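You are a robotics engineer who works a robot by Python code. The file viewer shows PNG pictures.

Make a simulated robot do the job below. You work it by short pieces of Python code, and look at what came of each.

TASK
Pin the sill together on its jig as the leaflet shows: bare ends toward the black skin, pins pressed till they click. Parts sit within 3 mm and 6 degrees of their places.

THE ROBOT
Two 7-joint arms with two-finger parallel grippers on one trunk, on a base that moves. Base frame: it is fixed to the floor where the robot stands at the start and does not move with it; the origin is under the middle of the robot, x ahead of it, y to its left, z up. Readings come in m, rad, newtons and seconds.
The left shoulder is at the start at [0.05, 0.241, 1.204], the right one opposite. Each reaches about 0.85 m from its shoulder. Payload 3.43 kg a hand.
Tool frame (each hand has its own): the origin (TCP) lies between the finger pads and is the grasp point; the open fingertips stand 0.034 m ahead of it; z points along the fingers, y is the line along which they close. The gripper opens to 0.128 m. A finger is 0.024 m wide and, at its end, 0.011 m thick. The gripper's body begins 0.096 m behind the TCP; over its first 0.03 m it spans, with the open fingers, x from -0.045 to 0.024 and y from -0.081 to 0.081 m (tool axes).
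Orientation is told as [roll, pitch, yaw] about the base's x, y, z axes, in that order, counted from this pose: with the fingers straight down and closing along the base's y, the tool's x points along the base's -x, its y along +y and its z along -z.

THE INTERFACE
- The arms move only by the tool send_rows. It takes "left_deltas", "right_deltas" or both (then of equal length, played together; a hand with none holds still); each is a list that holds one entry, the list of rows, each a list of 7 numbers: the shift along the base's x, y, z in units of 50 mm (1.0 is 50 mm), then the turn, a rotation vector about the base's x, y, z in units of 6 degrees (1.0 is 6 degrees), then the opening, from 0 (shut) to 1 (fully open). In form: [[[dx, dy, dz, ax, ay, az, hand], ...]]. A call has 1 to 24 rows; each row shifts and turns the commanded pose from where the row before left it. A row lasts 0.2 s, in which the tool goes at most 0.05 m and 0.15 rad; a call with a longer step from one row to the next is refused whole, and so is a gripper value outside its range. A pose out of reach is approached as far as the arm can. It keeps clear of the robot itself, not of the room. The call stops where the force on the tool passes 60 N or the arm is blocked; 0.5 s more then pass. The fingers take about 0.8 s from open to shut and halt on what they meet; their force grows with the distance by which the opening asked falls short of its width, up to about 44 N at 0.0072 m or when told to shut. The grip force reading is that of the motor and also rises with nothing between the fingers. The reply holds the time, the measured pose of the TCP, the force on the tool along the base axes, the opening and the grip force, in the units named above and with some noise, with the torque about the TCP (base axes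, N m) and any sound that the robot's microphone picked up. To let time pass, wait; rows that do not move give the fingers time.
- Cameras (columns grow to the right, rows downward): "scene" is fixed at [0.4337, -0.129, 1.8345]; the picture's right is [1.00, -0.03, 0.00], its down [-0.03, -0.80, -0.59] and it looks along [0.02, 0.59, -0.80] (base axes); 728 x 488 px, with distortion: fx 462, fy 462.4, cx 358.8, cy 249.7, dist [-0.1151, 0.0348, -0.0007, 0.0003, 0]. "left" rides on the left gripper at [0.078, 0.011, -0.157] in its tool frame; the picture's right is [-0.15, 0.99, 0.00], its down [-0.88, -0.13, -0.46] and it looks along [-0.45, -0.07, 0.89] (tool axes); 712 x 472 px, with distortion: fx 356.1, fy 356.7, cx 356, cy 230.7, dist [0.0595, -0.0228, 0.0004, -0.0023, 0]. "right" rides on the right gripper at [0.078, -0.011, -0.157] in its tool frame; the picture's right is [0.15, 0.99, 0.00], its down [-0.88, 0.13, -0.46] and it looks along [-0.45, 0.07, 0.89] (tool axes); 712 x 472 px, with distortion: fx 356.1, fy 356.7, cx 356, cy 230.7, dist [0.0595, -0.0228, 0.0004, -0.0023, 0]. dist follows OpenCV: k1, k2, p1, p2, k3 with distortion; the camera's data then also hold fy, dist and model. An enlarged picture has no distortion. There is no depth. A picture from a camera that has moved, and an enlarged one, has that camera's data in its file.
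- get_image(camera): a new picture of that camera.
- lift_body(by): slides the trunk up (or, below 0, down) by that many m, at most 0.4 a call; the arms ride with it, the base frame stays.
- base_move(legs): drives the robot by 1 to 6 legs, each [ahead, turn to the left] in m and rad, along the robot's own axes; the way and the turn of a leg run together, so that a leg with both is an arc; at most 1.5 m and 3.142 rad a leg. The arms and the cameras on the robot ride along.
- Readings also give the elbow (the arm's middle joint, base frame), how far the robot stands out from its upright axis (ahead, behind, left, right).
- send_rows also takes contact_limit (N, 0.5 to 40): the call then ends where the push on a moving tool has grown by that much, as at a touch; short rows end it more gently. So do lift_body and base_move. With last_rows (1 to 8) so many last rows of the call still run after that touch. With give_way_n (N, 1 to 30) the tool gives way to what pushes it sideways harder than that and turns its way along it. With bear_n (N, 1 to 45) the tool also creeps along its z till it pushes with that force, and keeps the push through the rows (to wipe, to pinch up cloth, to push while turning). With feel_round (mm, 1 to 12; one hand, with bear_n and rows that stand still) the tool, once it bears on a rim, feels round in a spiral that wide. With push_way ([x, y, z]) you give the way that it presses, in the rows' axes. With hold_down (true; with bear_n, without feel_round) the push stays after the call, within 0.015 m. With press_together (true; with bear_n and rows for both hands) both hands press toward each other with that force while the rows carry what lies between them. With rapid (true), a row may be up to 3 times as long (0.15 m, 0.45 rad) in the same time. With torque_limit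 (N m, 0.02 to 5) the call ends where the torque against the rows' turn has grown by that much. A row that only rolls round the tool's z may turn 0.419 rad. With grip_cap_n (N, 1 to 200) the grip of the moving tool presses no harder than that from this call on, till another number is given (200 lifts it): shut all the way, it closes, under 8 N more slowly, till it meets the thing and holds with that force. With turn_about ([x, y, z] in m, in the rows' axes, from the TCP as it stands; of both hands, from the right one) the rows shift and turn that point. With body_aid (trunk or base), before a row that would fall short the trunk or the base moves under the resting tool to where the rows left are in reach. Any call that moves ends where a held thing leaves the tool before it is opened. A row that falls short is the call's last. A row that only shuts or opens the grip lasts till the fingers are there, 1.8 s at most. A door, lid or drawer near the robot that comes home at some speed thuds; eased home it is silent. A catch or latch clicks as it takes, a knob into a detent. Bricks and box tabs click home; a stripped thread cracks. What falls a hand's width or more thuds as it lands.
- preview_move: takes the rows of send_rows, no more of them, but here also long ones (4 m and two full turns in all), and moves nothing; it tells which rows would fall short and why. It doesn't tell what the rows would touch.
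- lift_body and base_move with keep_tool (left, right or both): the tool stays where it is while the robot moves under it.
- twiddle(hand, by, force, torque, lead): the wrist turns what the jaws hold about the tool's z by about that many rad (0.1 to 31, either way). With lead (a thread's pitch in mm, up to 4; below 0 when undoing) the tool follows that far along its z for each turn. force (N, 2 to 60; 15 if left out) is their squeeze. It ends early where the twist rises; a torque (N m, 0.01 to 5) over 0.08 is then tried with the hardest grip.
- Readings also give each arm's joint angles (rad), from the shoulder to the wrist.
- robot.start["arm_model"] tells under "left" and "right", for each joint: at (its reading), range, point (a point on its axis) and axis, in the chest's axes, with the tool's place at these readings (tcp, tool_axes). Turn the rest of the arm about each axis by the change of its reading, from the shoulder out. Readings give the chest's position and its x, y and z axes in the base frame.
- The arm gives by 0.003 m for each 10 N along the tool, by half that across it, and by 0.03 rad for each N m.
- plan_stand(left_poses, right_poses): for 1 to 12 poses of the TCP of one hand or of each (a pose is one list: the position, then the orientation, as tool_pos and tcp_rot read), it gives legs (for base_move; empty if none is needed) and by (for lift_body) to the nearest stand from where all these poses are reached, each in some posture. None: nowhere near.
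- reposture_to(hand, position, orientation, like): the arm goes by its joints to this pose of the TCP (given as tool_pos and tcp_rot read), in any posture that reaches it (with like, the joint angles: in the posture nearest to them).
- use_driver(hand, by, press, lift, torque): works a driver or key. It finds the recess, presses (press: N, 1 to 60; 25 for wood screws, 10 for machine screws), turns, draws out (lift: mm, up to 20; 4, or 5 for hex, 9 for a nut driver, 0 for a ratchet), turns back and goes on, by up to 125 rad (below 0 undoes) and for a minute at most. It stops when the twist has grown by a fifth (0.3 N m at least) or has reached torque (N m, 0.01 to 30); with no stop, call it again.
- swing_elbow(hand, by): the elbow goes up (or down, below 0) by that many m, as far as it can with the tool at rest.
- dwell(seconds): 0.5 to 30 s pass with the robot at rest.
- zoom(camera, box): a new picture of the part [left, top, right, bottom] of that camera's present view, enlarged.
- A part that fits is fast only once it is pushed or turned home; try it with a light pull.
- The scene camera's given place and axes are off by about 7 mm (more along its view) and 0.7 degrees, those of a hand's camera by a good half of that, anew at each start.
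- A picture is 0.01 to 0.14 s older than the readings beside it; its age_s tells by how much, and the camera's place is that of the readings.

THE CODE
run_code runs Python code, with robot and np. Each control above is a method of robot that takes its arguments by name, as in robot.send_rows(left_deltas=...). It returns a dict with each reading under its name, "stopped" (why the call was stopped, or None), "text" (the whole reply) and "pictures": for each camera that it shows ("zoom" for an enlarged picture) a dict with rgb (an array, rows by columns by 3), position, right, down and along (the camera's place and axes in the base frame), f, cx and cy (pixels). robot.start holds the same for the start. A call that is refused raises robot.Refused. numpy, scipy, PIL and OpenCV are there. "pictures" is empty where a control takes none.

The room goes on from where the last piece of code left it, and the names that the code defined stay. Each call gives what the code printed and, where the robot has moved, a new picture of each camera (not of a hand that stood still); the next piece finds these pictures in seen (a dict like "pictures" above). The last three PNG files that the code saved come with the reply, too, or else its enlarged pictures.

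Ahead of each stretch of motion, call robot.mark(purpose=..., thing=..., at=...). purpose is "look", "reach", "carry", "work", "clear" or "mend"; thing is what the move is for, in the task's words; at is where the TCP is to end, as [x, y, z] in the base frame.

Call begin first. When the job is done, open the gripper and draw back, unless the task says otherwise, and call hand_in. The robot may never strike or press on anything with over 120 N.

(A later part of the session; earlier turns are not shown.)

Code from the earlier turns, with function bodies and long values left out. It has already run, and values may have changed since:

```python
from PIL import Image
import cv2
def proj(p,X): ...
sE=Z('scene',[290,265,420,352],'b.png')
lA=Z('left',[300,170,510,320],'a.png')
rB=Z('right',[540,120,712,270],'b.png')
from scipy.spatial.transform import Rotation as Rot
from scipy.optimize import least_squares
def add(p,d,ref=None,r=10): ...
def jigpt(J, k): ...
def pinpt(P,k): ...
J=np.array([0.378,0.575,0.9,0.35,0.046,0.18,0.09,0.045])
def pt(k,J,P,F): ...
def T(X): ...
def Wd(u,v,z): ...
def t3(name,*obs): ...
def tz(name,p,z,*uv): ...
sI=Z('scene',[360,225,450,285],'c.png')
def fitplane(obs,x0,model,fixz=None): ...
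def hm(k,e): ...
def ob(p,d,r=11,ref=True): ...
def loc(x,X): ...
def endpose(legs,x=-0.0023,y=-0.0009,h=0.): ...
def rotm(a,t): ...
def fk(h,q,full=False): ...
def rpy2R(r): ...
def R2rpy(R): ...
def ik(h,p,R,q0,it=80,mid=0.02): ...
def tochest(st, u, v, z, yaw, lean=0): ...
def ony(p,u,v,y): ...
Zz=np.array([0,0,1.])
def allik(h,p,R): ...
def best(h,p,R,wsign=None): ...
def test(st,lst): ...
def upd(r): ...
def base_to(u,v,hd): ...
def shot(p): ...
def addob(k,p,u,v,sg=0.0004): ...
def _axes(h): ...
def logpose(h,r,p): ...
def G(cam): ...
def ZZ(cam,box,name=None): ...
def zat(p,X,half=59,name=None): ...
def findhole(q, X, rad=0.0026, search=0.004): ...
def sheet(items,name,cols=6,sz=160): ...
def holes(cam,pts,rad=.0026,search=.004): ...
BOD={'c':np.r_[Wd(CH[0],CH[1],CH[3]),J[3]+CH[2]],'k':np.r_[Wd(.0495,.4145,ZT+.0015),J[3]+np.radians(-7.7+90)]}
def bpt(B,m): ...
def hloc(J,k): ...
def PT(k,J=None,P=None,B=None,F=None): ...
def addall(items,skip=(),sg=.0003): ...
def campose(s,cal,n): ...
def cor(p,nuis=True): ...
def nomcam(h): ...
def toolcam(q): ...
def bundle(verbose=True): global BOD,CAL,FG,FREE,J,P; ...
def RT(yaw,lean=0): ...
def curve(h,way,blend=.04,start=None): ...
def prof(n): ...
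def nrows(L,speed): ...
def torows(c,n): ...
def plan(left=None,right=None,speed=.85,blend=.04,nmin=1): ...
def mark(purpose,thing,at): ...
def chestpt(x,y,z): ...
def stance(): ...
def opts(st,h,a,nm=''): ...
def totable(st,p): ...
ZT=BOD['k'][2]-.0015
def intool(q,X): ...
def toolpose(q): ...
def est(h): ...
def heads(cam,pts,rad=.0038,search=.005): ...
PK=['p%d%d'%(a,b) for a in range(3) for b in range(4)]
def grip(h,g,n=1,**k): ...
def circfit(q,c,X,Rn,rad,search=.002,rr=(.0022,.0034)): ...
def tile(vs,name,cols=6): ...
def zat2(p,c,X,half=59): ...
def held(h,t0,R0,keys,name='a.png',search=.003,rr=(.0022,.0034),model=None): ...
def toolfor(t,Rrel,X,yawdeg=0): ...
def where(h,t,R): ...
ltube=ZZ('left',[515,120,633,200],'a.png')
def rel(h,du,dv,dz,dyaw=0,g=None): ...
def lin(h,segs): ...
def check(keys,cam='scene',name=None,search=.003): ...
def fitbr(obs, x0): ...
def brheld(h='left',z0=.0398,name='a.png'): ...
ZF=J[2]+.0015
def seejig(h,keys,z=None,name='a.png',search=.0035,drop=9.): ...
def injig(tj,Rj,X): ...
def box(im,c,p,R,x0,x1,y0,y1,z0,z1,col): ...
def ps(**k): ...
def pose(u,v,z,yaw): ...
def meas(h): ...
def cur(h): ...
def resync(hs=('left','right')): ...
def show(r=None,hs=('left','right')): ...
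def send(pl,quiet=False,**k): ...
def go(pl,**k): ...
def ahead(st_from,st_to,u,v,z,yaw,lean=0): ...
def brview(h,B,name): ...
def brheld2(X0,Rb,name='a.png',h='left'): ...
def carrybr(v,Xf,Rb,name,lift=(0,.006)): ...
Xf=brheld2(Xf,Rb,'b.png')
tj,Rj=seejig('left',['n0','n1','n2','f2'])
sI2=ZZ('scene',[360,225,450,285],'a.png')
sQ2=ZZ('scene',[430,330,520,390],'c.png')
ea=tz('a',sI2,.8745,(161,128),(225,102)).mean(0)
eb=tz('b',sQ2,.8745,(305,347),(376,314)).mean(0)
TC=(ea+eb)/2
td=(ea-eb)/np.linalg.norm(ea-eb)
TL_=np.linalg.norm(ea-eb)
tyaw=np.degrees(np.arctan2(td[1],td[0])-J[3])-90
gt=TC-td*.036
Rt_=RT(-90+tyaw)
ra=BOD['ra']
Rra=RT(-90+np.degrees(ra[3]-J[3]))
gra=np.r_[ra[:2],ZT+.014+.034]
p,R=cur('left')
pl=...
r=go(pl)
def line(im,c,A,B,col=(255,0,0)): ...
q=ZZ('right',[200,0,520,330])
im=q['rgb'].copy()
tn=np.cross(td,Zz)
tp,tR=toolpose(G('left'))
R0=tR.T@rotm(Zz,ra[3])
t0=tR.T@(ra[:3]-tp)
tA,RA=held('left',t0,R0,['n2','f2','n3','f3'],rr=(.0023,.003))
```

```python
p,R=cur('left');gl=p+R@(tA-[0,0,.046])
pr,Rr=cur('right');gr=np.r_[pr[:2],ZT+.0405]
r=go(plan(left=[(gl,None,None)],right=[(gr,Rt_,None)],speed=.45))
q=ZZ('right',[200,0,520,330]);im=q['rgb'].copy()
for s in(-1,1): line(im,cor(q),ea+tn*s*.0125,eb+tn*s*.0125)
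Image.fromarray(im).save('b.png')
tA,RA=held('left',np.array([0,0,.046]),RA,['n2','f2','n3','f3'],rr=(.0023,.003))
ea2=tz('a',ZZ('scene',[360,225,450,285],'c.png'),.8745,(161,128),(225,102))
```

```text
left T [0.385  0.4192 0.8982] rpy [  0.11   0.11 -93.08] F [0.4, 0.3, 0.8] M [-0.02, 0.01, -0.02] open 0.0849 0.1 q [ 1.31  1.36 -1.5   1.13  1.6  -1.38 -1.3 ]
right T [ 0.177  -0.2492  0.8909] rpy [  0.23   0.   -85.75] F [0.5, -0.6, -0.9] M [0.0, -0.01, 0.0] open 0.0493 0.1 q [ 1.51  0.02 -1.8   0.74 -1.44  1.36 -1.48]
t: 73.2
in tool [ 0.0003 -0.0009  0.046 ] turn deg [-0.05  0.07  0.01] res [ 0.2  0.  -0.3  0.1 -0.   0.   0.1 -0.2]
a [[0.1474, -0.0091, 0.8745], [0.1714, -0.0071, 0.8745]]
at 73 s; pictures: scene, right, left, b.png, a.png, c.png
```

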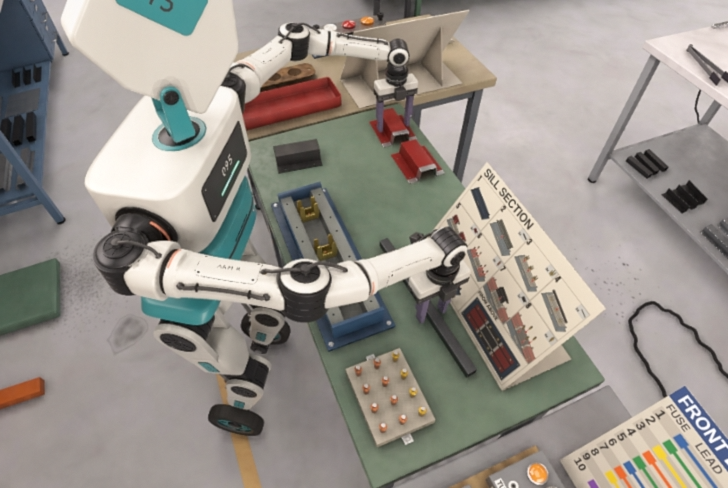

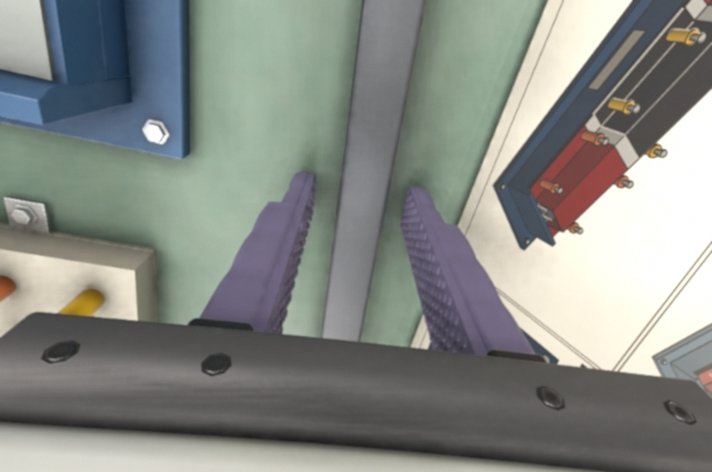

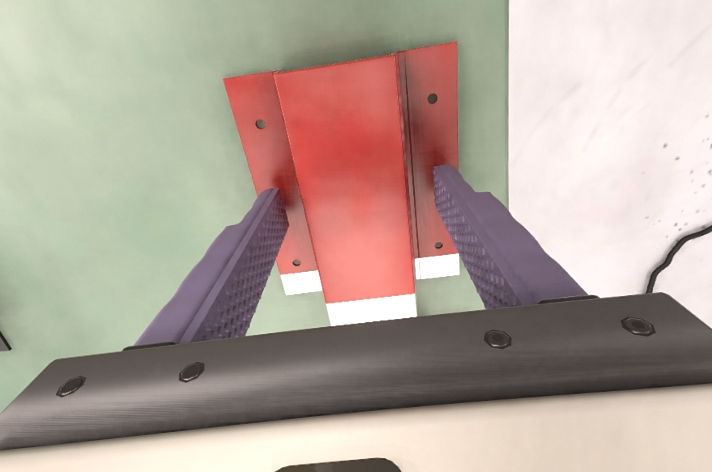

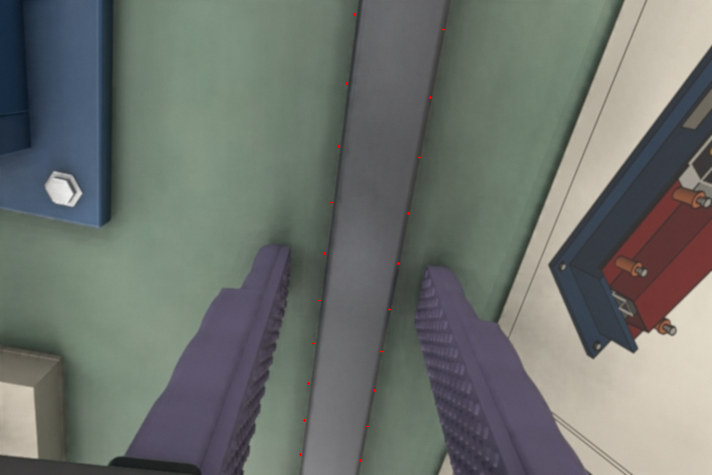

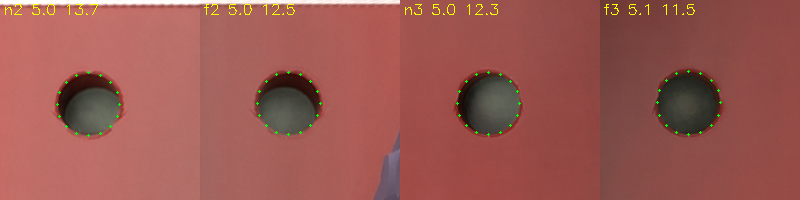

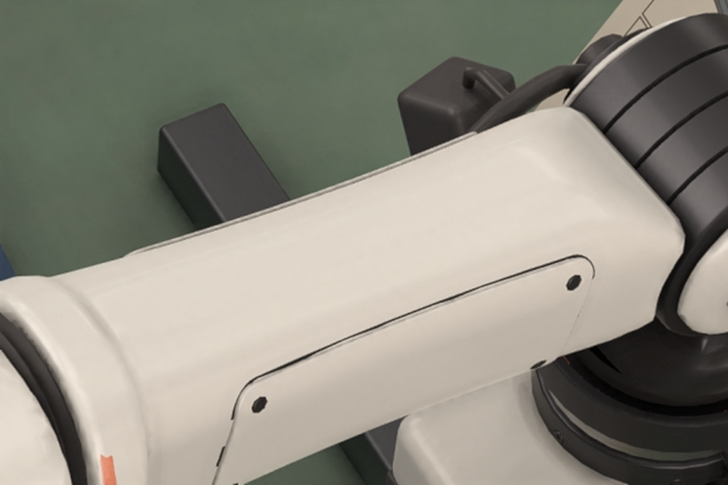

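```python
r=send({'left_deltas':[[[0,0,0,0,0,0,.37]]],'right_deltas':[[[0,0,0,0,0,0,.1]]]})
pr,Rr=meas('right');pc,Rc=toolpose(G('right'));tT=(Rr.T@(TC-pr)+Rc.T@(TC-pc))/2;tT[1]=0;print('tube top centre in tool',tT)
assert .021<r['right_opening']<.027
Rp=RT(-90);tgt=Wd(0,0,.9345+.025+.007)-Rp@tT;pr,Rr=cur('right')
mark('carry','the black tube',Wd(0,0,.8965+.025)-Rp@tT)
r=go(plan(right=[(np.r_[pr[:2],1.003],None,None),(np.r_[tgt[:2],1.003],Rp,None),(tgt,None,None)],blend=.03,speed=.6))
tj,Rj=seejig('right',['n1','n2','n3','f1','f2','f3'])
```

```text
left T [0.3848 0.4193 0.8982] rpy [  0.06   0.11 -93.08] F [-0.1, 0.2, -0.1] M [-0.11, 0.18, -0.01] open 0.0579 43.7 q [ 1.31  1.36 -1.5   1.13  1.6  -1.38 -1.3 ]
right T [ 0.1771 -0.2494  0.8907] rpy [ -0.23   0.29 -85.81] F [0.4, 0.3, -0.3] M [0.01, -0.01, -0.05] open 0.0245 44.0 q [ 1.5   0.01 -1.8   0.72 -1.44  1.37 -1.5 ]
t: 74.0
tube top centre in tool [0.0348 0.     0.0157]
right T [ 0.001  -0.0335  0.9814] rpy [  0.06  -0.23 -89.76] F [0.9, 0.2, -4.9] M [-0.12, -0.03, 0.02] open 0.0245 43.9 q [ 1.79  0.1  -1.74  1.86 -1.4   1.38 -0.42]
t: 77.5
jig seen off (tool axes) mm [ 0.1  1.7 -0.5] deg [-0.04  0.03  0.08] res [-0.1  0.4  0.4 -0.  -0.2 -0.1 -0.2 -0.3]
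at 78 s; pictures: scene, right, left, a.png
```

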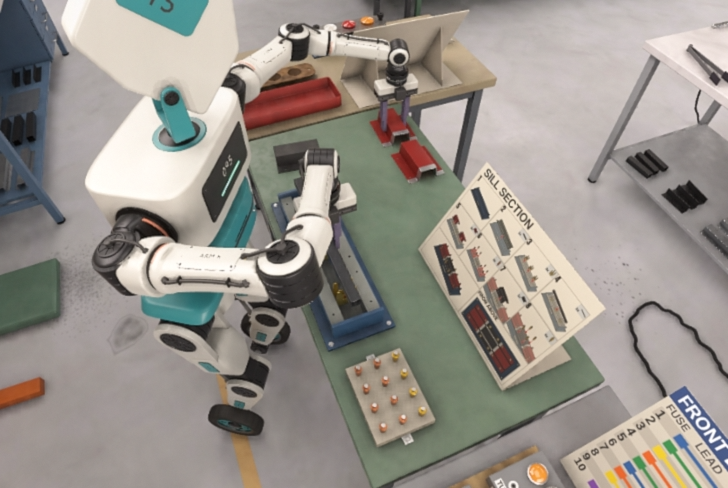

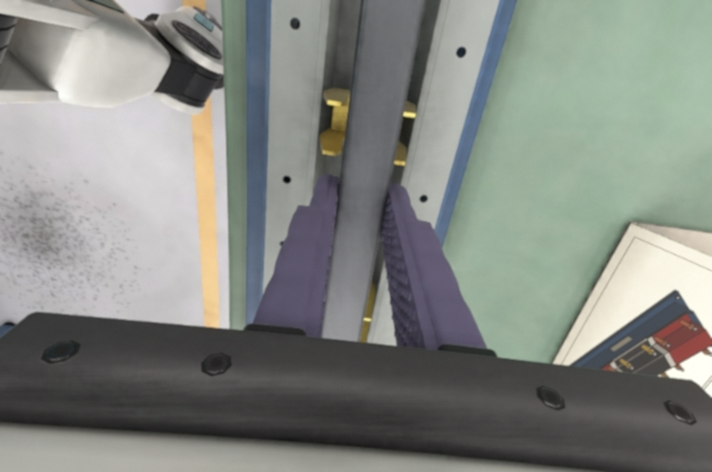

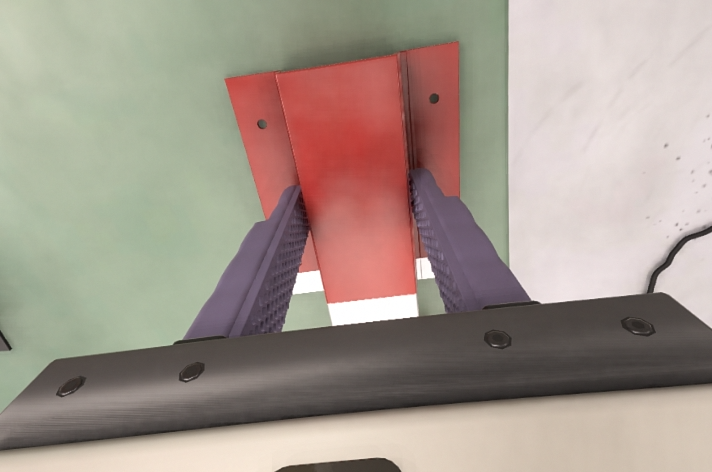

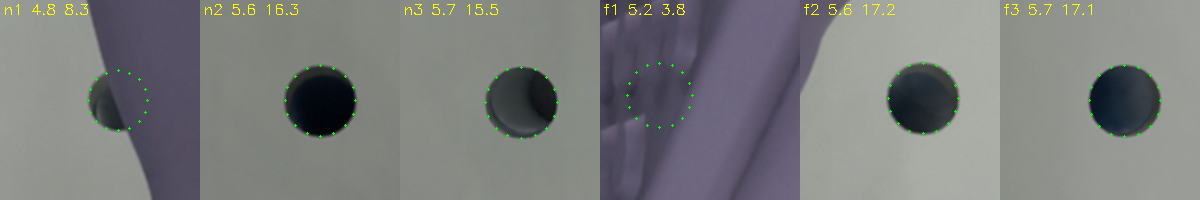

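```python
def rect(q,c,O,ex,ey,xr,yr,s=.0001):
    gx,gy=np.meshgrid(np.arange(xr[0],xr[1],s),np.arange(yr[0],yr[1],s))
    uv=proj(c,(O+gx[...,None]*ex+gy[...,None]*ey).reshape(-1,3)).reshape(*gx.shape,2).astype(np.float32)
    return cv2.remap(q['rgb'],uv[...,0],uv[...,1],cv2.INTER_CUBIC)
q=ZZ('right',[200,0,520,345])
im=rect(q,toolcam(q),np.array([0,0,.0157]),np.array([0,1.,0]),np.array([-1.,0,0]),(-.03,.03),(-.095,.075),.0002)
for y in(-.0125,.0125): im[::10,int(round((y+.03)/.0002))]=(255,0,0)
Image.fromarray(im).resize((450,1275),Image.BICUBIC).save('a.png')
print('tube top centre',injig(tj,Rj,tT),'tool',np.degrees(R2rpy(Rj.T)))
s1=ZZ('scene',[300,255,400,322],'b.png');s2=ZZ('scene',[260,145,360,212],'c.png')
for m in([-.0125,.207],[.0125,.207],[-.0125,-.207],[.0125,-.207]):
    print(proj(cor(s1 if m[1]<0 else s2),Wd(*m,.9657)))
```

```text
tube top centre [0.     0.0003 0.0628] tool [  0.032   -0.2958 -89.6864]
[[252.5301 246.8764]]
[[316.134  229.1049]]
[[367.835  348.4584]]
[[444.6618 321.3804]]
at 78 s; pictures: a.png, b.png, c.png
```

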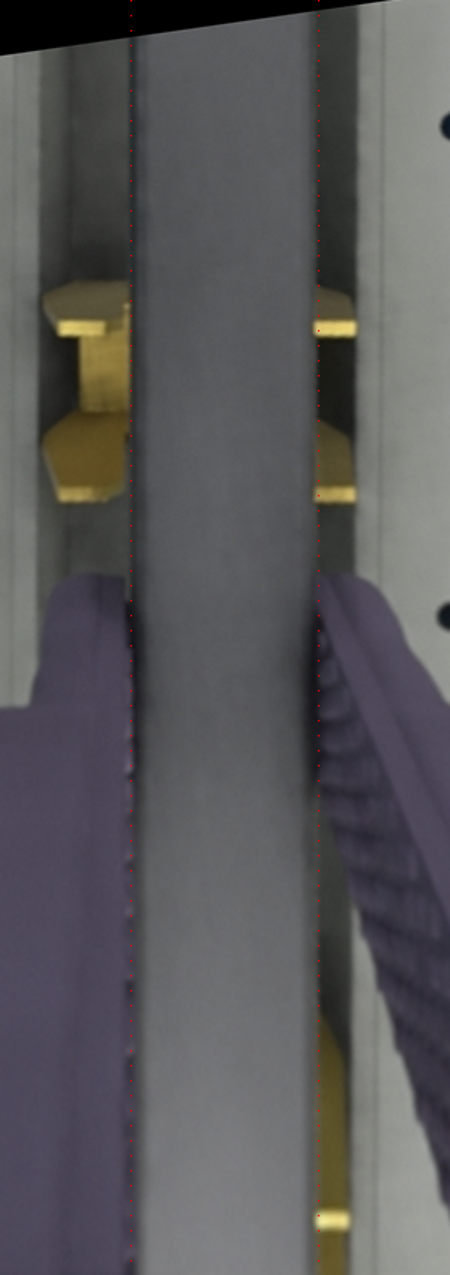

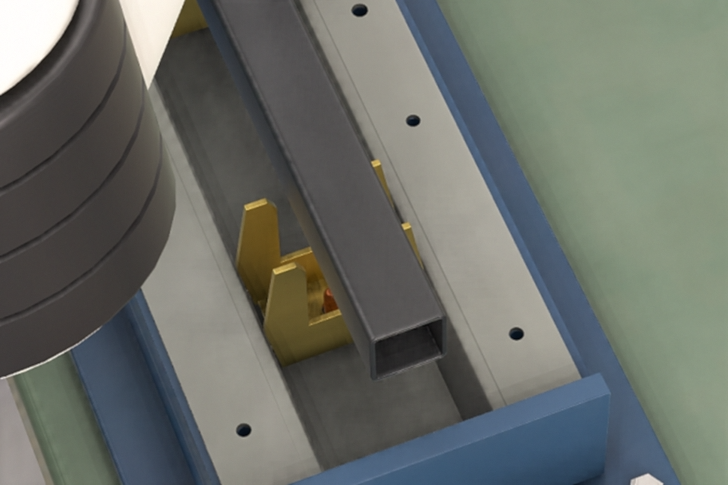

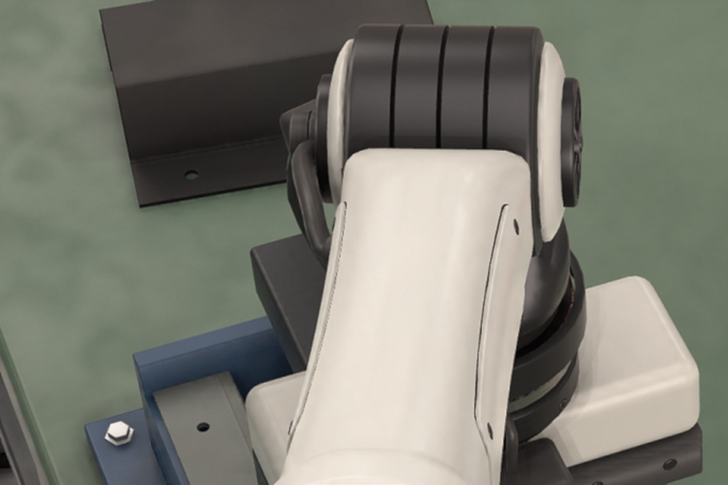

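```python
s1=ZZ('scene',[335,285,380,315],'b.png');s2=ZZ('scene',[280,170,325,200],'c.png')
c1=ZZ('scene',[300,255,400,322]);Image.fromarray(np.vstack([s1['rgb'],s2['rgb']])).save('a.png')
check(['n0','f0','f1','n5']);
```

```text
n0 off mm [-0.2  1.7] 4.7 13.9
f0 off mm [0.1 1.5] 4.7 13.5
f1 off mm [0.1 1.8] 4.7 12.8
n5 off mm [0.4 2.4] 4.7 10.6
at 78 s; pictures: b.png, c.png, a.png
```

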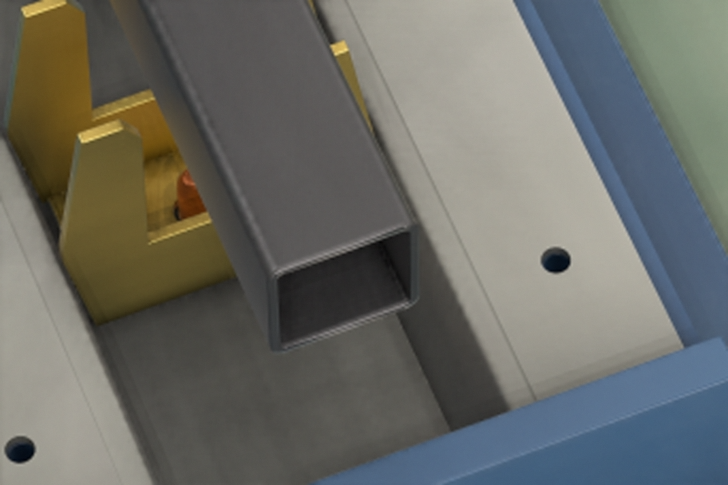

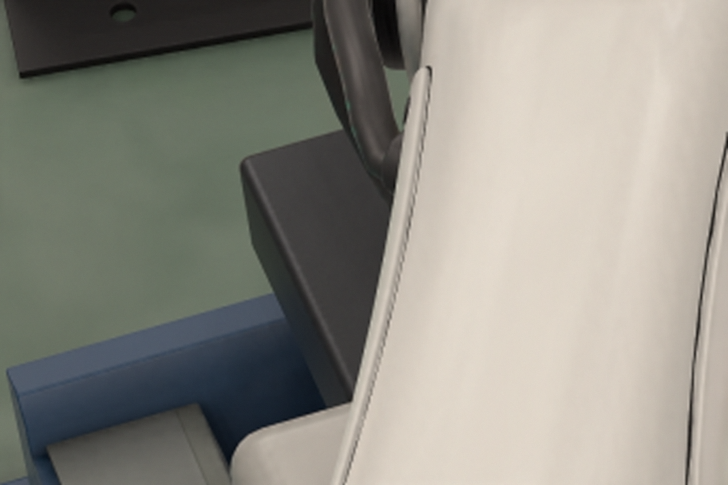

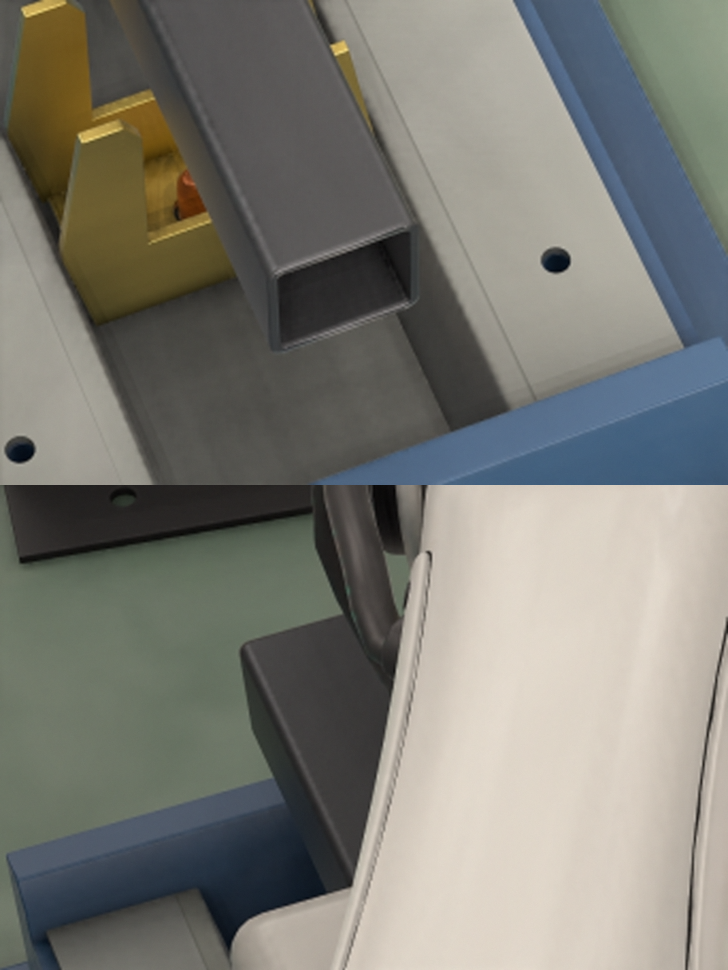

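```python
def fit_tube(obs,z0):
    def res(x):
        R=rotm(Zz,J[3])@Rot.from_euler('xyz',[x[3],0,x[4]]).as_matrix();c=Wd(x[0],x[1],x[2])
        return np.r_[np.concatenate([(proj(cor(q),c+R@np.array(m)*[1,1,1])[0]-[u,v])/3 for m,q,u,v in obs]),(x[2]-z0)/.0007]
    s=least_squares(res,[0,0,z0,0,0],x_scale=.001);print(s.x[:3],np.degrees(s.x[3:]),s.fun.round(1))
hl_=TL_/2
for z0 in(.9642,.9657):
    fit_tube([([-.0125,-hl_,0],s1,268,274),([.0125,-hl_,0],s1,416,222),([-.0125,-hl_,-.025],s1,274,354),([.0125,-hl_,-.025],s1,420,304),([-.0125,hl_,0],s2,239,160)],z0)
```

```text
[0.0004 0.0023 0.9642] [-0.3541  0.3433] [ 0.2  0.1  0.9 -0.5 -0.8  0.8 -0.3 -0.3  0.  -0.  -0.1]
[0.0001 0.0013 0.9656] [-0.4805  0.3145] [ 0.1 -0.   1.  -0.6 -0.8  0.9 -0.3 -0.2  0.  -0.1 -0.1]
at 78 s; pictures: none, as the robot has not moved
```

```python
r=send(lin('right',[(-.0002,-.0008,-.004,[.4,0,-.32],2,None),(0,0,-.034,0,7,None),(0,0,-.008,0,4,None)]),contact_limit=7)
tj,Rj=seejig('right',['n2','n3','f2','f3']);print('tube top centre',injig(tj,Rj,tT),'tool',np.degrees(R2rpy(Rj.T)))
s1=ZZ('scene',[320,280,390,327],'b.png');s2=ZZ('scene',[270,170,340,217],'c.png')
```

```text
right T [-0.0006 -0.0347  0.9376] rpy [ -0.11   0.17 -89.99] F [0.2, -2.9, 2.3] M [-0.16, 0.08, -0.01] open 0.0245 44.3 q [ 1.72  0.09 -1.81  1.85 -1.49  1.31 -0.4 ]
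t: 80.3
jig seen off (tool axes) mm [ 0.8 -0.4 -0.7] deg [0.01 0.04 0.04] res [ 0.1  0.1  0.2  0.  -0.1  0.3 -0.2 -0.3]
tube top centre [ 0.0001 -0.0011  0.0192] tool [ -0.1908   0.2064 -89.9281]
at 80 s; pictures: scene, right, a.png, b.png, c.png
```

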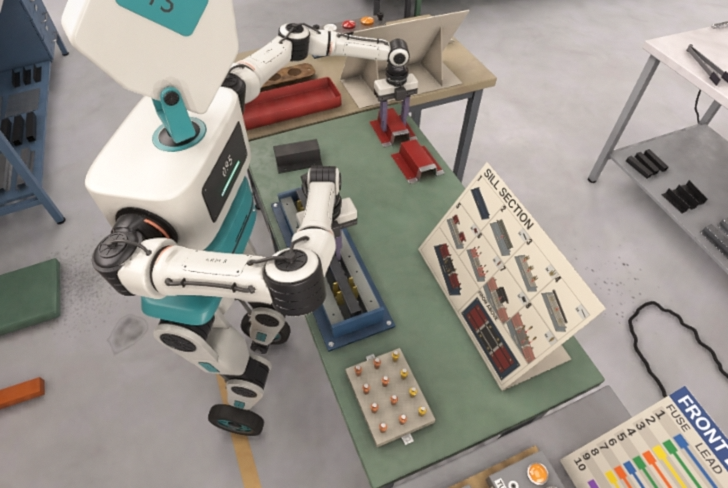

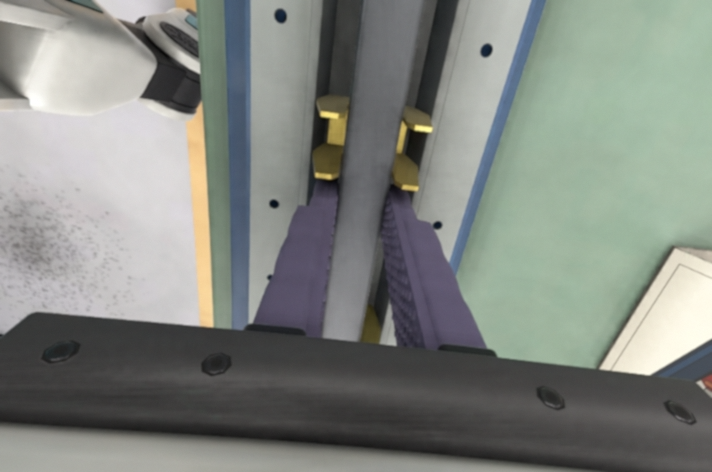

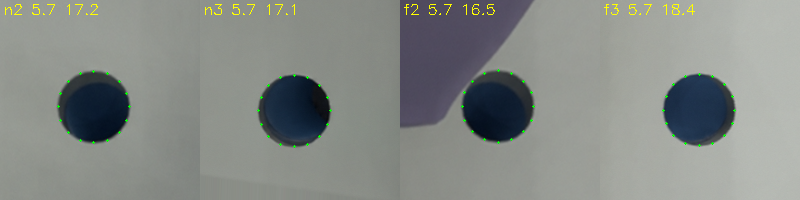

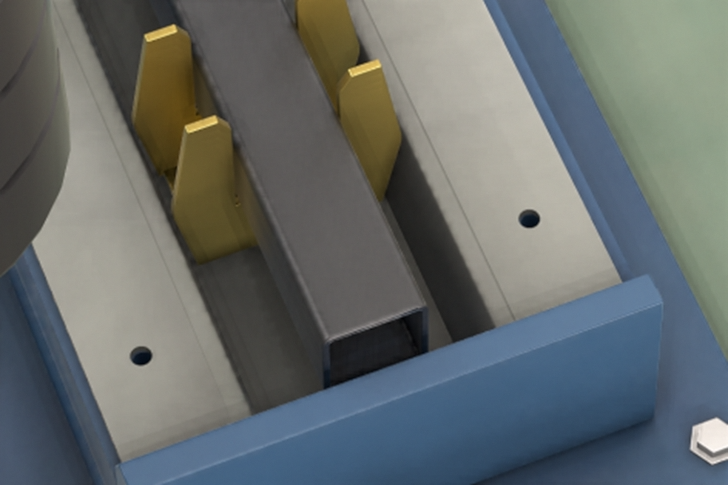

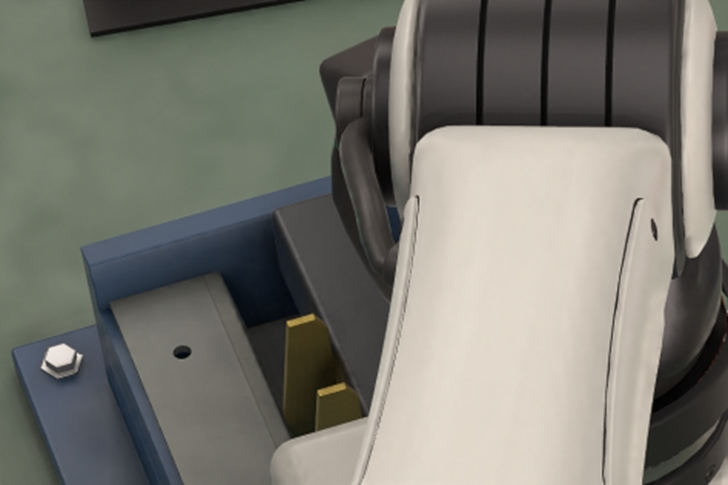

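```python
for z0 in(.9207,.9215):
    fit_tube([([-.0125,-hl_,0],s1,325,338),([.0125,-hl_,0],s1,428,303),([-.0125,hl_,0],s2,273,211)],z0)
tA,RA=held('left',np.array([0,0,.046]),RA,['n3','f3'],rr=(.0023,.003))
```

```text
[0.0007 0.0009 0.9207] [0.0456 0.0681] [-0.4  0.5  0.4 -0.5  0.  -0.  -0. ]
[0.0005 0.0003 0.9215] [-0.0215  0.0535] [-0.4  0.5  0.4 -0.5  0.  -0.  -0. ]
in tool [ 0.0002 -0.0001  0.0461] turn deg [-0.   -0.04  0.02] res [-0.  0.  0. -0.]
at 80 s; pictures: a.png
```

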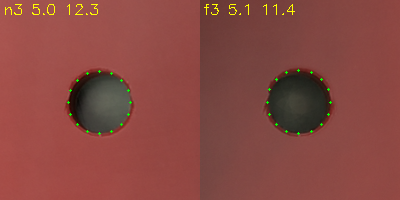

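```python
stA=stance()
def arcend(st,L,turn):
    x,y,h=endpose([[L,np.radians(turn)]],st[0],st[1],np.radians(st[2]));return (x,y,np.degrees(h),st[3])
def mg(st,h,a,ws):
    p,R=tochest(st,*a);return round(float(best(h,p,R,ws)[1]),2)
print(T(np.array([PT(k) for k in PK])).round(4))
for L,t in[(-.11,22),(-.11,27),(-.11,32),(-.09,27),(-.09,32),(-.13,32)]:
    st=arcend(stA,L,t)
    print(np.round(st,3),'R',[mg(st,'right',(u,v,z,180),1) for u,v,z in[(.044,-.46,.915),(-.044,-.33,.915),(.047,.185,.94),(-.047,.185,.94),(-.047,-.095,.94),(-.047,-.095,1.0)]],'L',[mg(st,'left',a,-1) for a in[(0,.14,.95,-90),(.05,.416,.9,-8),(0,0,.95,-90),(0,0,.95,90)]])
```

```text
[[-0.0441 -0.4613  0.9122]
 [-0.0441 -0.4173  0.9122]
 [-0.0441 -0.3733  0.9122]
 [-0.0441 -0.3293  0.9122]
 [-0.0001 -0.4613  0.9122]
 [-0.0001 -0.4173  0.9122]
 [-0.0001 -0.3733  0.9122]
 [-0.0001 -0.3293  0.9122]
 [ 0.0439 -0.4613  0.9122]
 [ 0.0439 -0.4173  0.9122]
 [ 0.0439 -0.3733  0.9122]
 [ 0.0439 -0.3293  0.9122]]
[ -0.402   0.146 -10.168   1.209] R [0.64, 0.66, 0.24, 0.33, 0.46, 0.46] L [0.62, 0.54, 0.4, 0.12]
[-0.403  0.142 -5.168  1.209] R [0.64, 0.62, 0.35, 0.41, 0.38, 0.38] L [0.68, 0.63, 0.3, 0.1]
[-0.404  0.137 -0.168  1.209] R [0.63, 0.62, 0.45, 0.5, 0.3, 0.3] L [0.63, 0.65, 0.2, 0.08]
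[-0.384  0.135 -5.168  1.209] R [0.64, 0.61, 0.35, 0.4, 0.31, 0.31] L [0.62, 0.55, 0.33, 0.09]
[-0.385  0.132 -0.168  1.209] R [0.63, 0.54, 0.45, 0.48, 0.23, 0.23] L [0.65, 0.64, 0.23, 0.06]
[-0.423  0.143 -0.168  1.209] R [0.65, 0.62, 0.45, 0.51, 0.37, 0.37] L [0.61, 0.68, 0.16, 0.12]
at 80 s; pictures: none, as the robot has not moved
```

```python
stB2=arcend(stA,-.11,27)
pp,RR=ahead(stA,stB2,-.044,-.329,1.0,180);print(T(pp))
mark('clear','the black tube',cur('right')[0]+[0,0,.06])
grip('right',.275,2,quiet=True)
ZS=ZF+.0015
hp,hR=toolfor(tA,RA,Wd(0,-.138,ZS+.004),180);print(T(hp),np.degrees(R2rpy(rotm(Zz,-J[3])@hR)))
p,R=cur('left');pr,Rr=cur('right')
mark('carry','the first red skin',toolfor(tA,RA,Wd(0,-.14,ZS),180)[0])
up=np.r_[p[:2],1.005];dn=np.r_[hp[:2],1.005];hv=np.r_[hp[:2],.968]
mid=(up+dn)/2+Wd(.03,0,0)-Wd(0,0,0)
pl=plan(left=[(up,None,None),(mid,RT(0),None),(dn,hR,None),(hv,None,None)],right=[(np.r_[pr[:2],1.02],None,None),(pp+[0,0,.02],RR,.24),(pp,None,None)],blend=.025,speed=.95)
nl=len(pl['left_deltas'][0]);print(nl)
# the right hand gets out of the way early
cr=curve('right',[(np.r_[pr[:2],1.02],None,None),(pp+[0,0,.02],RR,.24),(pp,None,None)],.025);nr=nrows(cr[1][-1],.9);print(nr)
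pl['right_deltas']=[torows(cr,nr)+[[0,0,0,0,0,0,.24]]*(nl-nr)]
def coarse(pl):
    o={}
    for a,b in pl.items():
        rows=np.array(b[0]);k=int(np.ceil(len(rows)/24));out=[]
        for i in range(0,len(rows),k):
            R=Rot.identity()
            for v in rows[i:i+k,3:6]: R=Rot.from_rotvec(v*np.radians(6))*R
            out.append([float(x) for x in np.r_[rows[i:i+k,:3].sum(0),R.as_rotvec()/np.radians(6),rows[i:i+k][-1,6]]])
        o[a]=[out]
    return o
print(robot.preview_move(**coarse(pl))['text'])
```

```text
[-0.1936 -0.4755  1.    ]
[ 0.0001 -0.1378  0.9529] [ 0.2     0.0631 90.1415]
28
20
left hand would fall short: row 13, 14 (row 13: the arm would meet the robot's body; short by 0.012 m and 0.052 rad; the last pose is in reach with the trunk moved by -0.35 m; with body_aid the robot looks for a place from which the rows are in reach)
at 82 s; pictures: scene, right
```

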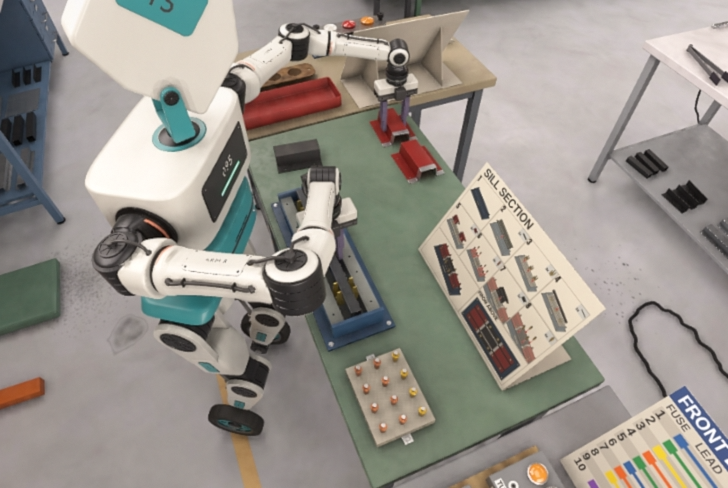

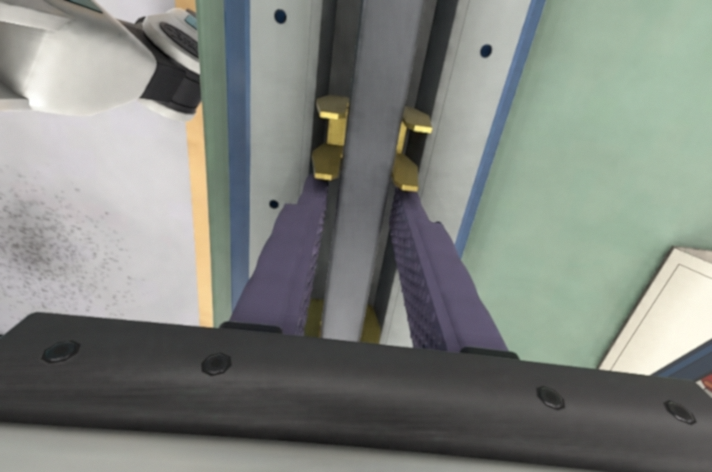

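```python
p,R=cur('left')
pl=plan(left=[(up,None,None),(mid,RT(-180),None),(dn,hR,None),(hv,None,None)],blend=.025,speed=.95)
nl=len(pl['left_deltas'][0]);print(nl)
cr=curve('right',[(np.r_[pr[:2],1.02],None,None),(pp+[0,0,.02],RR,.24),(pp,None,None)],.025);nr=nrows(cr[1][-1],.9)
pl['right_deltas']=[torows(cr,nr)+[[0,0,0,0,0,0,.24]]*(nl-nr)]
print(robot.preview_move(**coarse(pl))['text'])
print(robot.preview_move(left_deltas=coarse(pl)['left_deltas'])['text'])
def trace(pl):
    out={}
    for a,b in pl.items():
        p,R=cur(a[:-7]);L=[]
        for row in np.array(b[0]):
            p=p+row[:3]*.05;R=Rot.from_rotvec(row[3:6]*np.radians(6)).as_matrix()@R;L.append(np.r_[T(p),np.degrees(R2rpy(rotm(Zz,-J[3])@R))[2]])
        out[a]=np.array(L)
    return np.hstack(list(out.values()))
print(trace(pl).round(3)[::2])
```

```text
27
every row is in reach
left hand would fall short: row 10, 11, 12, 13, 14 (row 10: the arm would meet the other arm; short by 0.008 m and 0.035 rad; the last pose is in reach with the trunk moved by -0.35 m; with body_aid the robot looks for a place from which the rows are in reach)
[[   0.385    0.419    0.913  -93.087   -0.      -0.035    0.95   -90.093]
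 [   0.384    0.418    0.992  -93.416   -0.005   -0.045    1.019  -92.815]
 [   0.355    0.368    1.005 -109.01    -0.03    -0.102    1.02  -107.843]
 [   0.325    0.316    1.005 -125.156   -0.054   -0.158    1.02  -122.871]
 [   0.295    0.265    1.005 -141.302   -0.079   -0.215    1.02  -137.898]
 [   0.264    0.213    1.005 -157.448   -0.104   -0.272    1.02  -152.926]
 [   0.234    0.161    1.005 -173.594   -0.129   -0.328    1.02  -167.953]
 [   0.198    0.11     1.005  170.26    -0.154   -0.385    1.02   177.019]
 [   0.158    0.06     1.005  154.114   -0.179   -0.442    1.02   161.992]
 [   0.118    0.01     1.005  137.968   -0.194   -0.476    1.008  153.   ]
 [   0.078   -0.04     1.005  121.821   -0.194   -0.476    1.     153.   ]
 [   0.039   -0.09     1.005  105.675   -0.194   -0.476    1.     153.   ]
 [   0.002   -0.135    1.      91.045   -0.194   -0.476    1.     153.   ]
 [   0.      -0.138    0.968   90.141   -0.194   -0.476    1.     153.   ]]
at 82 s; pictures: scene
```

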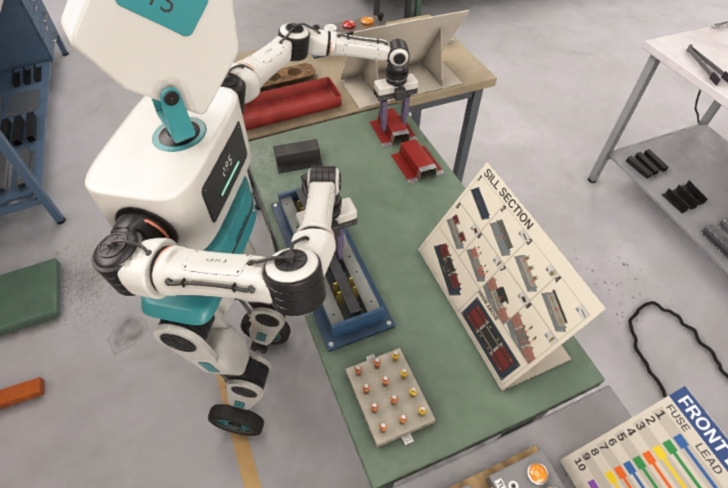

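```python
for sp in(.95,.97,.99):
    pl=plan(left=[(np.r_[p[:2],.968],RT(-103),None),(mid+[0,0,.005],RT(-180),None),(dn,hR,None),(np.r_[hp[:2],.972],None,None)],blend=.025,speed=sp)
    nl=len(pl['left_deltas'][0]);print(nl)
    if nl<=24: break
if nl>24:
    pl=plan(left=[(np.r_[p[:2],.968],RT(-105),None),(mid+[0,0,.005],RT(-185),None),(np.r_[hp[:2],1.0],hR,None)],blend=.025,speed=.98);nl=len(pl['left_deltas'][0]);print(nl)
pl['right_deltas']=[torows(cr,nr)+[[0,0,0,0,0,0,.24]]*(nl-nr)]
print(trace(pl).round(3)[:6])
assert nl<=24
mark('carry','the first red skin',toolfor(tA,RA,Wd(0,-.14,ZS),180)[0])
r=go(pl);logpose('left',r,G('left'));logpose('right',r,G('right'))
tA,RA=held('left',tA,RA,['n3','f3'],rr=(.0023,.003));where('left',tA,RA)
```

```text
25
25
24
[[   0.385    0.419    0.913  -95.238   -0.      -0.035    0.95   -90.093]
 [   0.385    0.419    0.947 -100.112   -0.      -0.035    0.981  -90.093]
 [   0.373    0.399    0.971 -108.567   -0.005   -0.045    1.019  -92.815]
 [   0.355    0.368    0.976 -117.048   -0.017   -0.073    1.02  -100.329]
 [   0.337    0.338    0.98  -125.528   -0.03    -0.102    1.02  -107.843]
 [   0.319    0.307    0.985 -134.009   -0.042   -0.13     1.02  -115.357]]
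left T [ 0.0004 -0.1365  0.9714] rpy [ 0.29  0.34 90.21] F [0.0, -0.6, -3.4] M [0.01, 0.0, 0.0] open 0.0578 43.8 q [ 1.47  0.11 -1.49  1.67  1.48 -1.64 -2.59]
right T [-0.1919 -0.4763  0.9992] rpy [  0.17   0.   153.17] F [-0.1, 0.1, -0.2] M [-0.01, 0.03, -0.01] open 0.0315 0.1 q [ 1.92  1.4  -1.9   1.84 -1.51  1.57  0.34]
t: 86.8
in tool [ 0.0001 -0.      0.0459] turn deg [0.   0.12 0.01] res [ 0. -0. -0. -0.]
read [ 0.     -0.1375  0.9259] [   0.22   -0.03 -179.99]
cam [ 0.0001 -0.1346  0.9259] [   0.45    0.   -179.94]
at 87 s; pictures: scene, right, left, a.png
```

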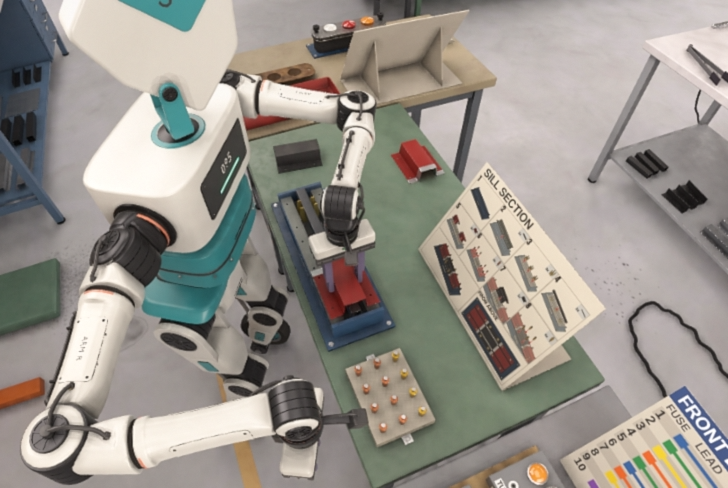

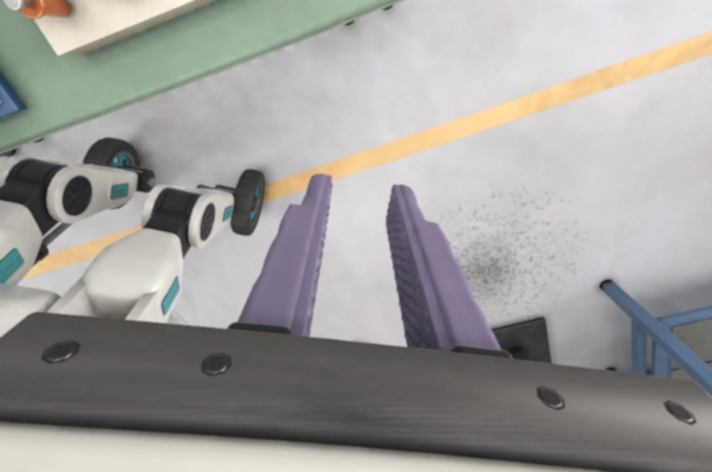

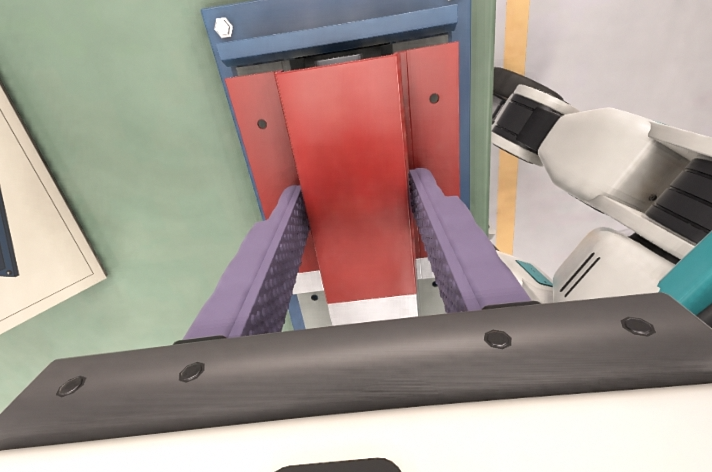

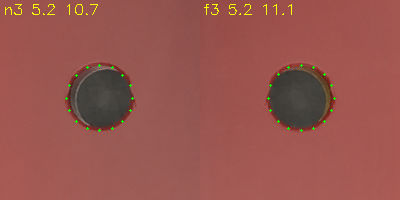

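```python
tj,Rj=seejig('left',['n2','f2'],search=.004,drop=8)
def partin(tj,Rj,t,R):
    o=injig(tj,Rj,t);e=np.degrees(Rot.from_matrix(Rj.T@R).as_euler('xyz'));print('part in jig',o,e.round(2));return o,e
partin(tj,Rj,tA,RA)
bf0=t3('bolt f0',(sE,553,318),(rB,264,411));bn0=t3('bolt n0',(sE,231,437),(lA,105,165),(rB,287,126))
w1=t3('endwall outer n',(sE,238,346),(lA,133,229),(rB,387,182));w2=t3('inner n',(sE,232,334),(lA,150,222),(rB,407,178))
q=ZZ('left',[190,0,480,150]);im=q['rgb'].copy();c=toolcam(q)
J2T=lambda u,v,z:tj+Rj@np.array([u,v-.0006,z-ZF])
for v in(T(w1)[1],T(w2)[1]): line(im,c,J2T(-.0625,v,T(w1)[2]),J2T(.0625,v,T(w1)[2]))
cv2.drawMarker(im,tuple(np.int32(proj(c,J2T(*T(bf0)))[0].round())),(255,0,0),0,9,1)
Image.fromarray(im).resize((1424,950),Image.BICUBIC).save('b.png')
sS=ZZ('scene',[305,255,405,322],'c.png')
for m in([-.047,-.045],[.047,-.045]):
    X=Wd(m[0],-.1375+m[1],.9259);uv,rad,sc,vis,Xs=circfit(sS,cor(sS),X,rotm(Zz,J[3]),0,.003,(.002,.003));print(T(Xs),sc)
```

```text
jig seen off (tool axes) mm [-2.4 -0.2 -0.8] deg [-0.02 -0.03  0.06] res [-0.1 -0.2  0.1  0.1]
part in jig [-0.0001 -0.137   0.0237] [   0.48    0.02 -179.88]
bolt f0 [ 0.0738 -0.2327  0.8611] [array([-0., -0.]), array([-0.,  0.])]
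bolt n0 [-0.0731 -0.2332  0.8621] [array([-0.6,  0.5]), array([0.5, 0.5]), array([-0., -0.])]
endwall outer n [-0.0626 -0.2215  0.9137] [array([0.5, 1.4]), array([0.3, 0.1]), array([ 1.6, -0.2])]
inner n [-0.0625 -0.2142  0.9131] [array([ 0.7, -1. ]), array([-0.8, -0.7]), array([-0.3,  0. ])]
[-0.0475 -0.1812  0.9259] 9.375427617279067
[ 0.0465 -0.1813  0.9259] 8.352391797213416
at 87 s; pictures: a.png, b.png, c.png
```

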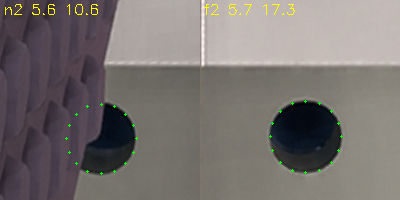

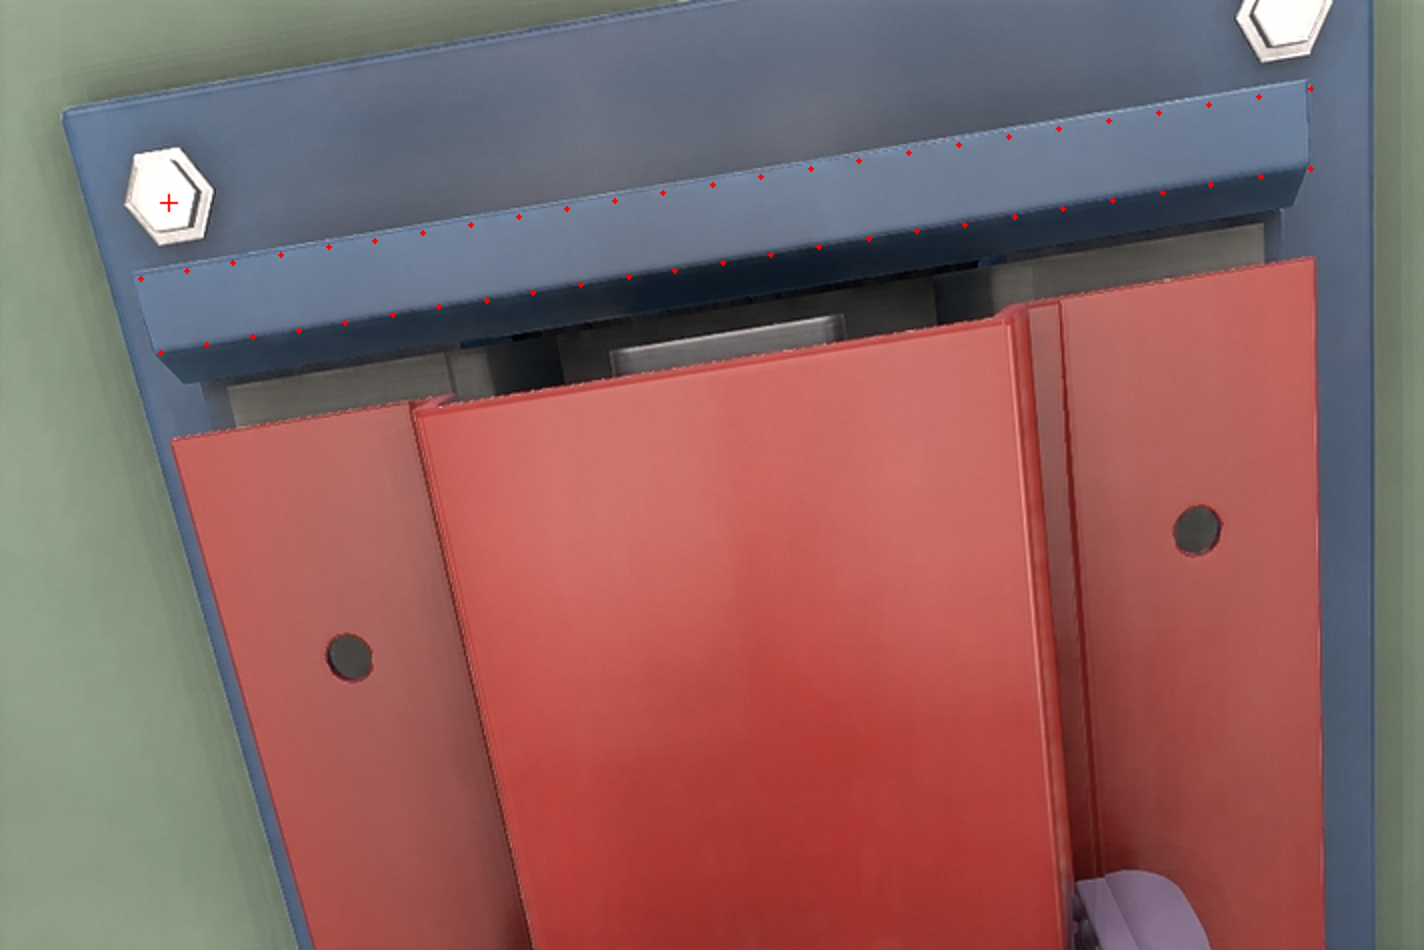

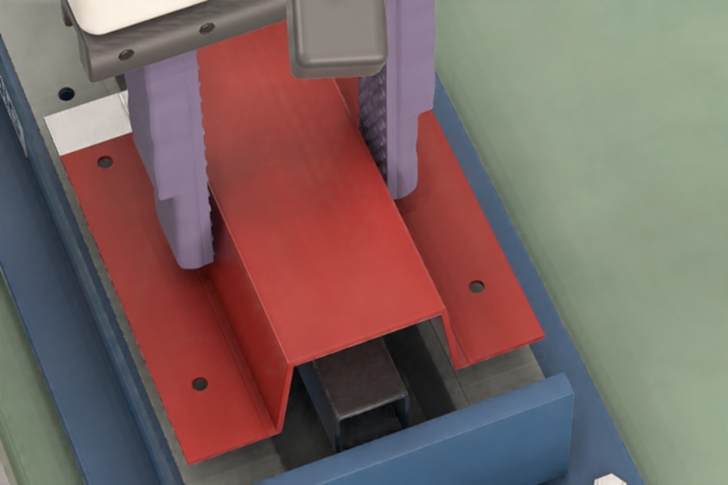

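```python
r=send(lin('left',[(.0001,-.0022,-.008,[-.35,0,-.1],2,None),(0,-.0004,-.012,0,4,None)]),contact_limit=4)
tA,RA=held('left',tA,RA,['n3','f3'],rr=(.0023,.003));where('left',tA,RA)
def through(h,t,R,keys,gap,name='b.png'):
    """view of the lower sheet's holes through the held skin's holes, drawn in the lower sheet's plane"""
    p=G(h);vs=[]
    for k in keys:
        X=t+R@np.array(hloc(J,k));q=zat2(p,toolcam(p),X);Xl=X-R[:,2]*gap;Rj_=R*([-1,-1,1] if (meas(h)[1]@R[:,0])@Wd(1,0,0)-(meas(h)[1]@R[:,0])@Wd(0,0,0)<0 else 1)
        im=rect(q,toolcam(q),Xl,Rj_[:,0],-Rj_[:,1],(-.005,.005),(-.005,.005),.00002).copy()
        im=(255*(im/255.)**.6).astype(np.uint8)
        rad=.0029 if GAUGE=='brass' else .0025
        for a in np.linspace(0,2*np.pi,36,endpoint=False): cv2.circle(im,(int(250+rad/.00002*np.cos(a)),int(250+rad/.00002*np.sin(a))),1,(0,255,0),-1)
        cv2.putText(im,'u right, v up, 50px/mm',(3,14),0,.5,(255,255,0),1);vs.append(im)
    tile(vs,name)
GAUGE='copper'
through('left',tA,RA,['f3','n3'],.0037)
```

```text
left T [-0.0002 -0.1388  0.9507] rpy [ 0.34  0.34 90.21] F [0.4, -0.3, -4.1] M [0.0, 0.0, 0.01] open 0.0578 43.4 q [ 1.44  0.1  -1.52  1.65  1.44 -1.61 -2.6 ]
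t: 88.3
in tool [-0.0002  0.      0.0461] turn deg [ 0.01 -0.12 -0.11] res [-0. -0.  0.  0.]
read [-0.0001 -0.1398  0.9054] [   0.39   -0.06 -179.93]
cam [-0.0009 -0.1394  0.9056] [   0.35    0.08 -179.85]
at 88 s; pictures: scene, left, a.png, b.png
```

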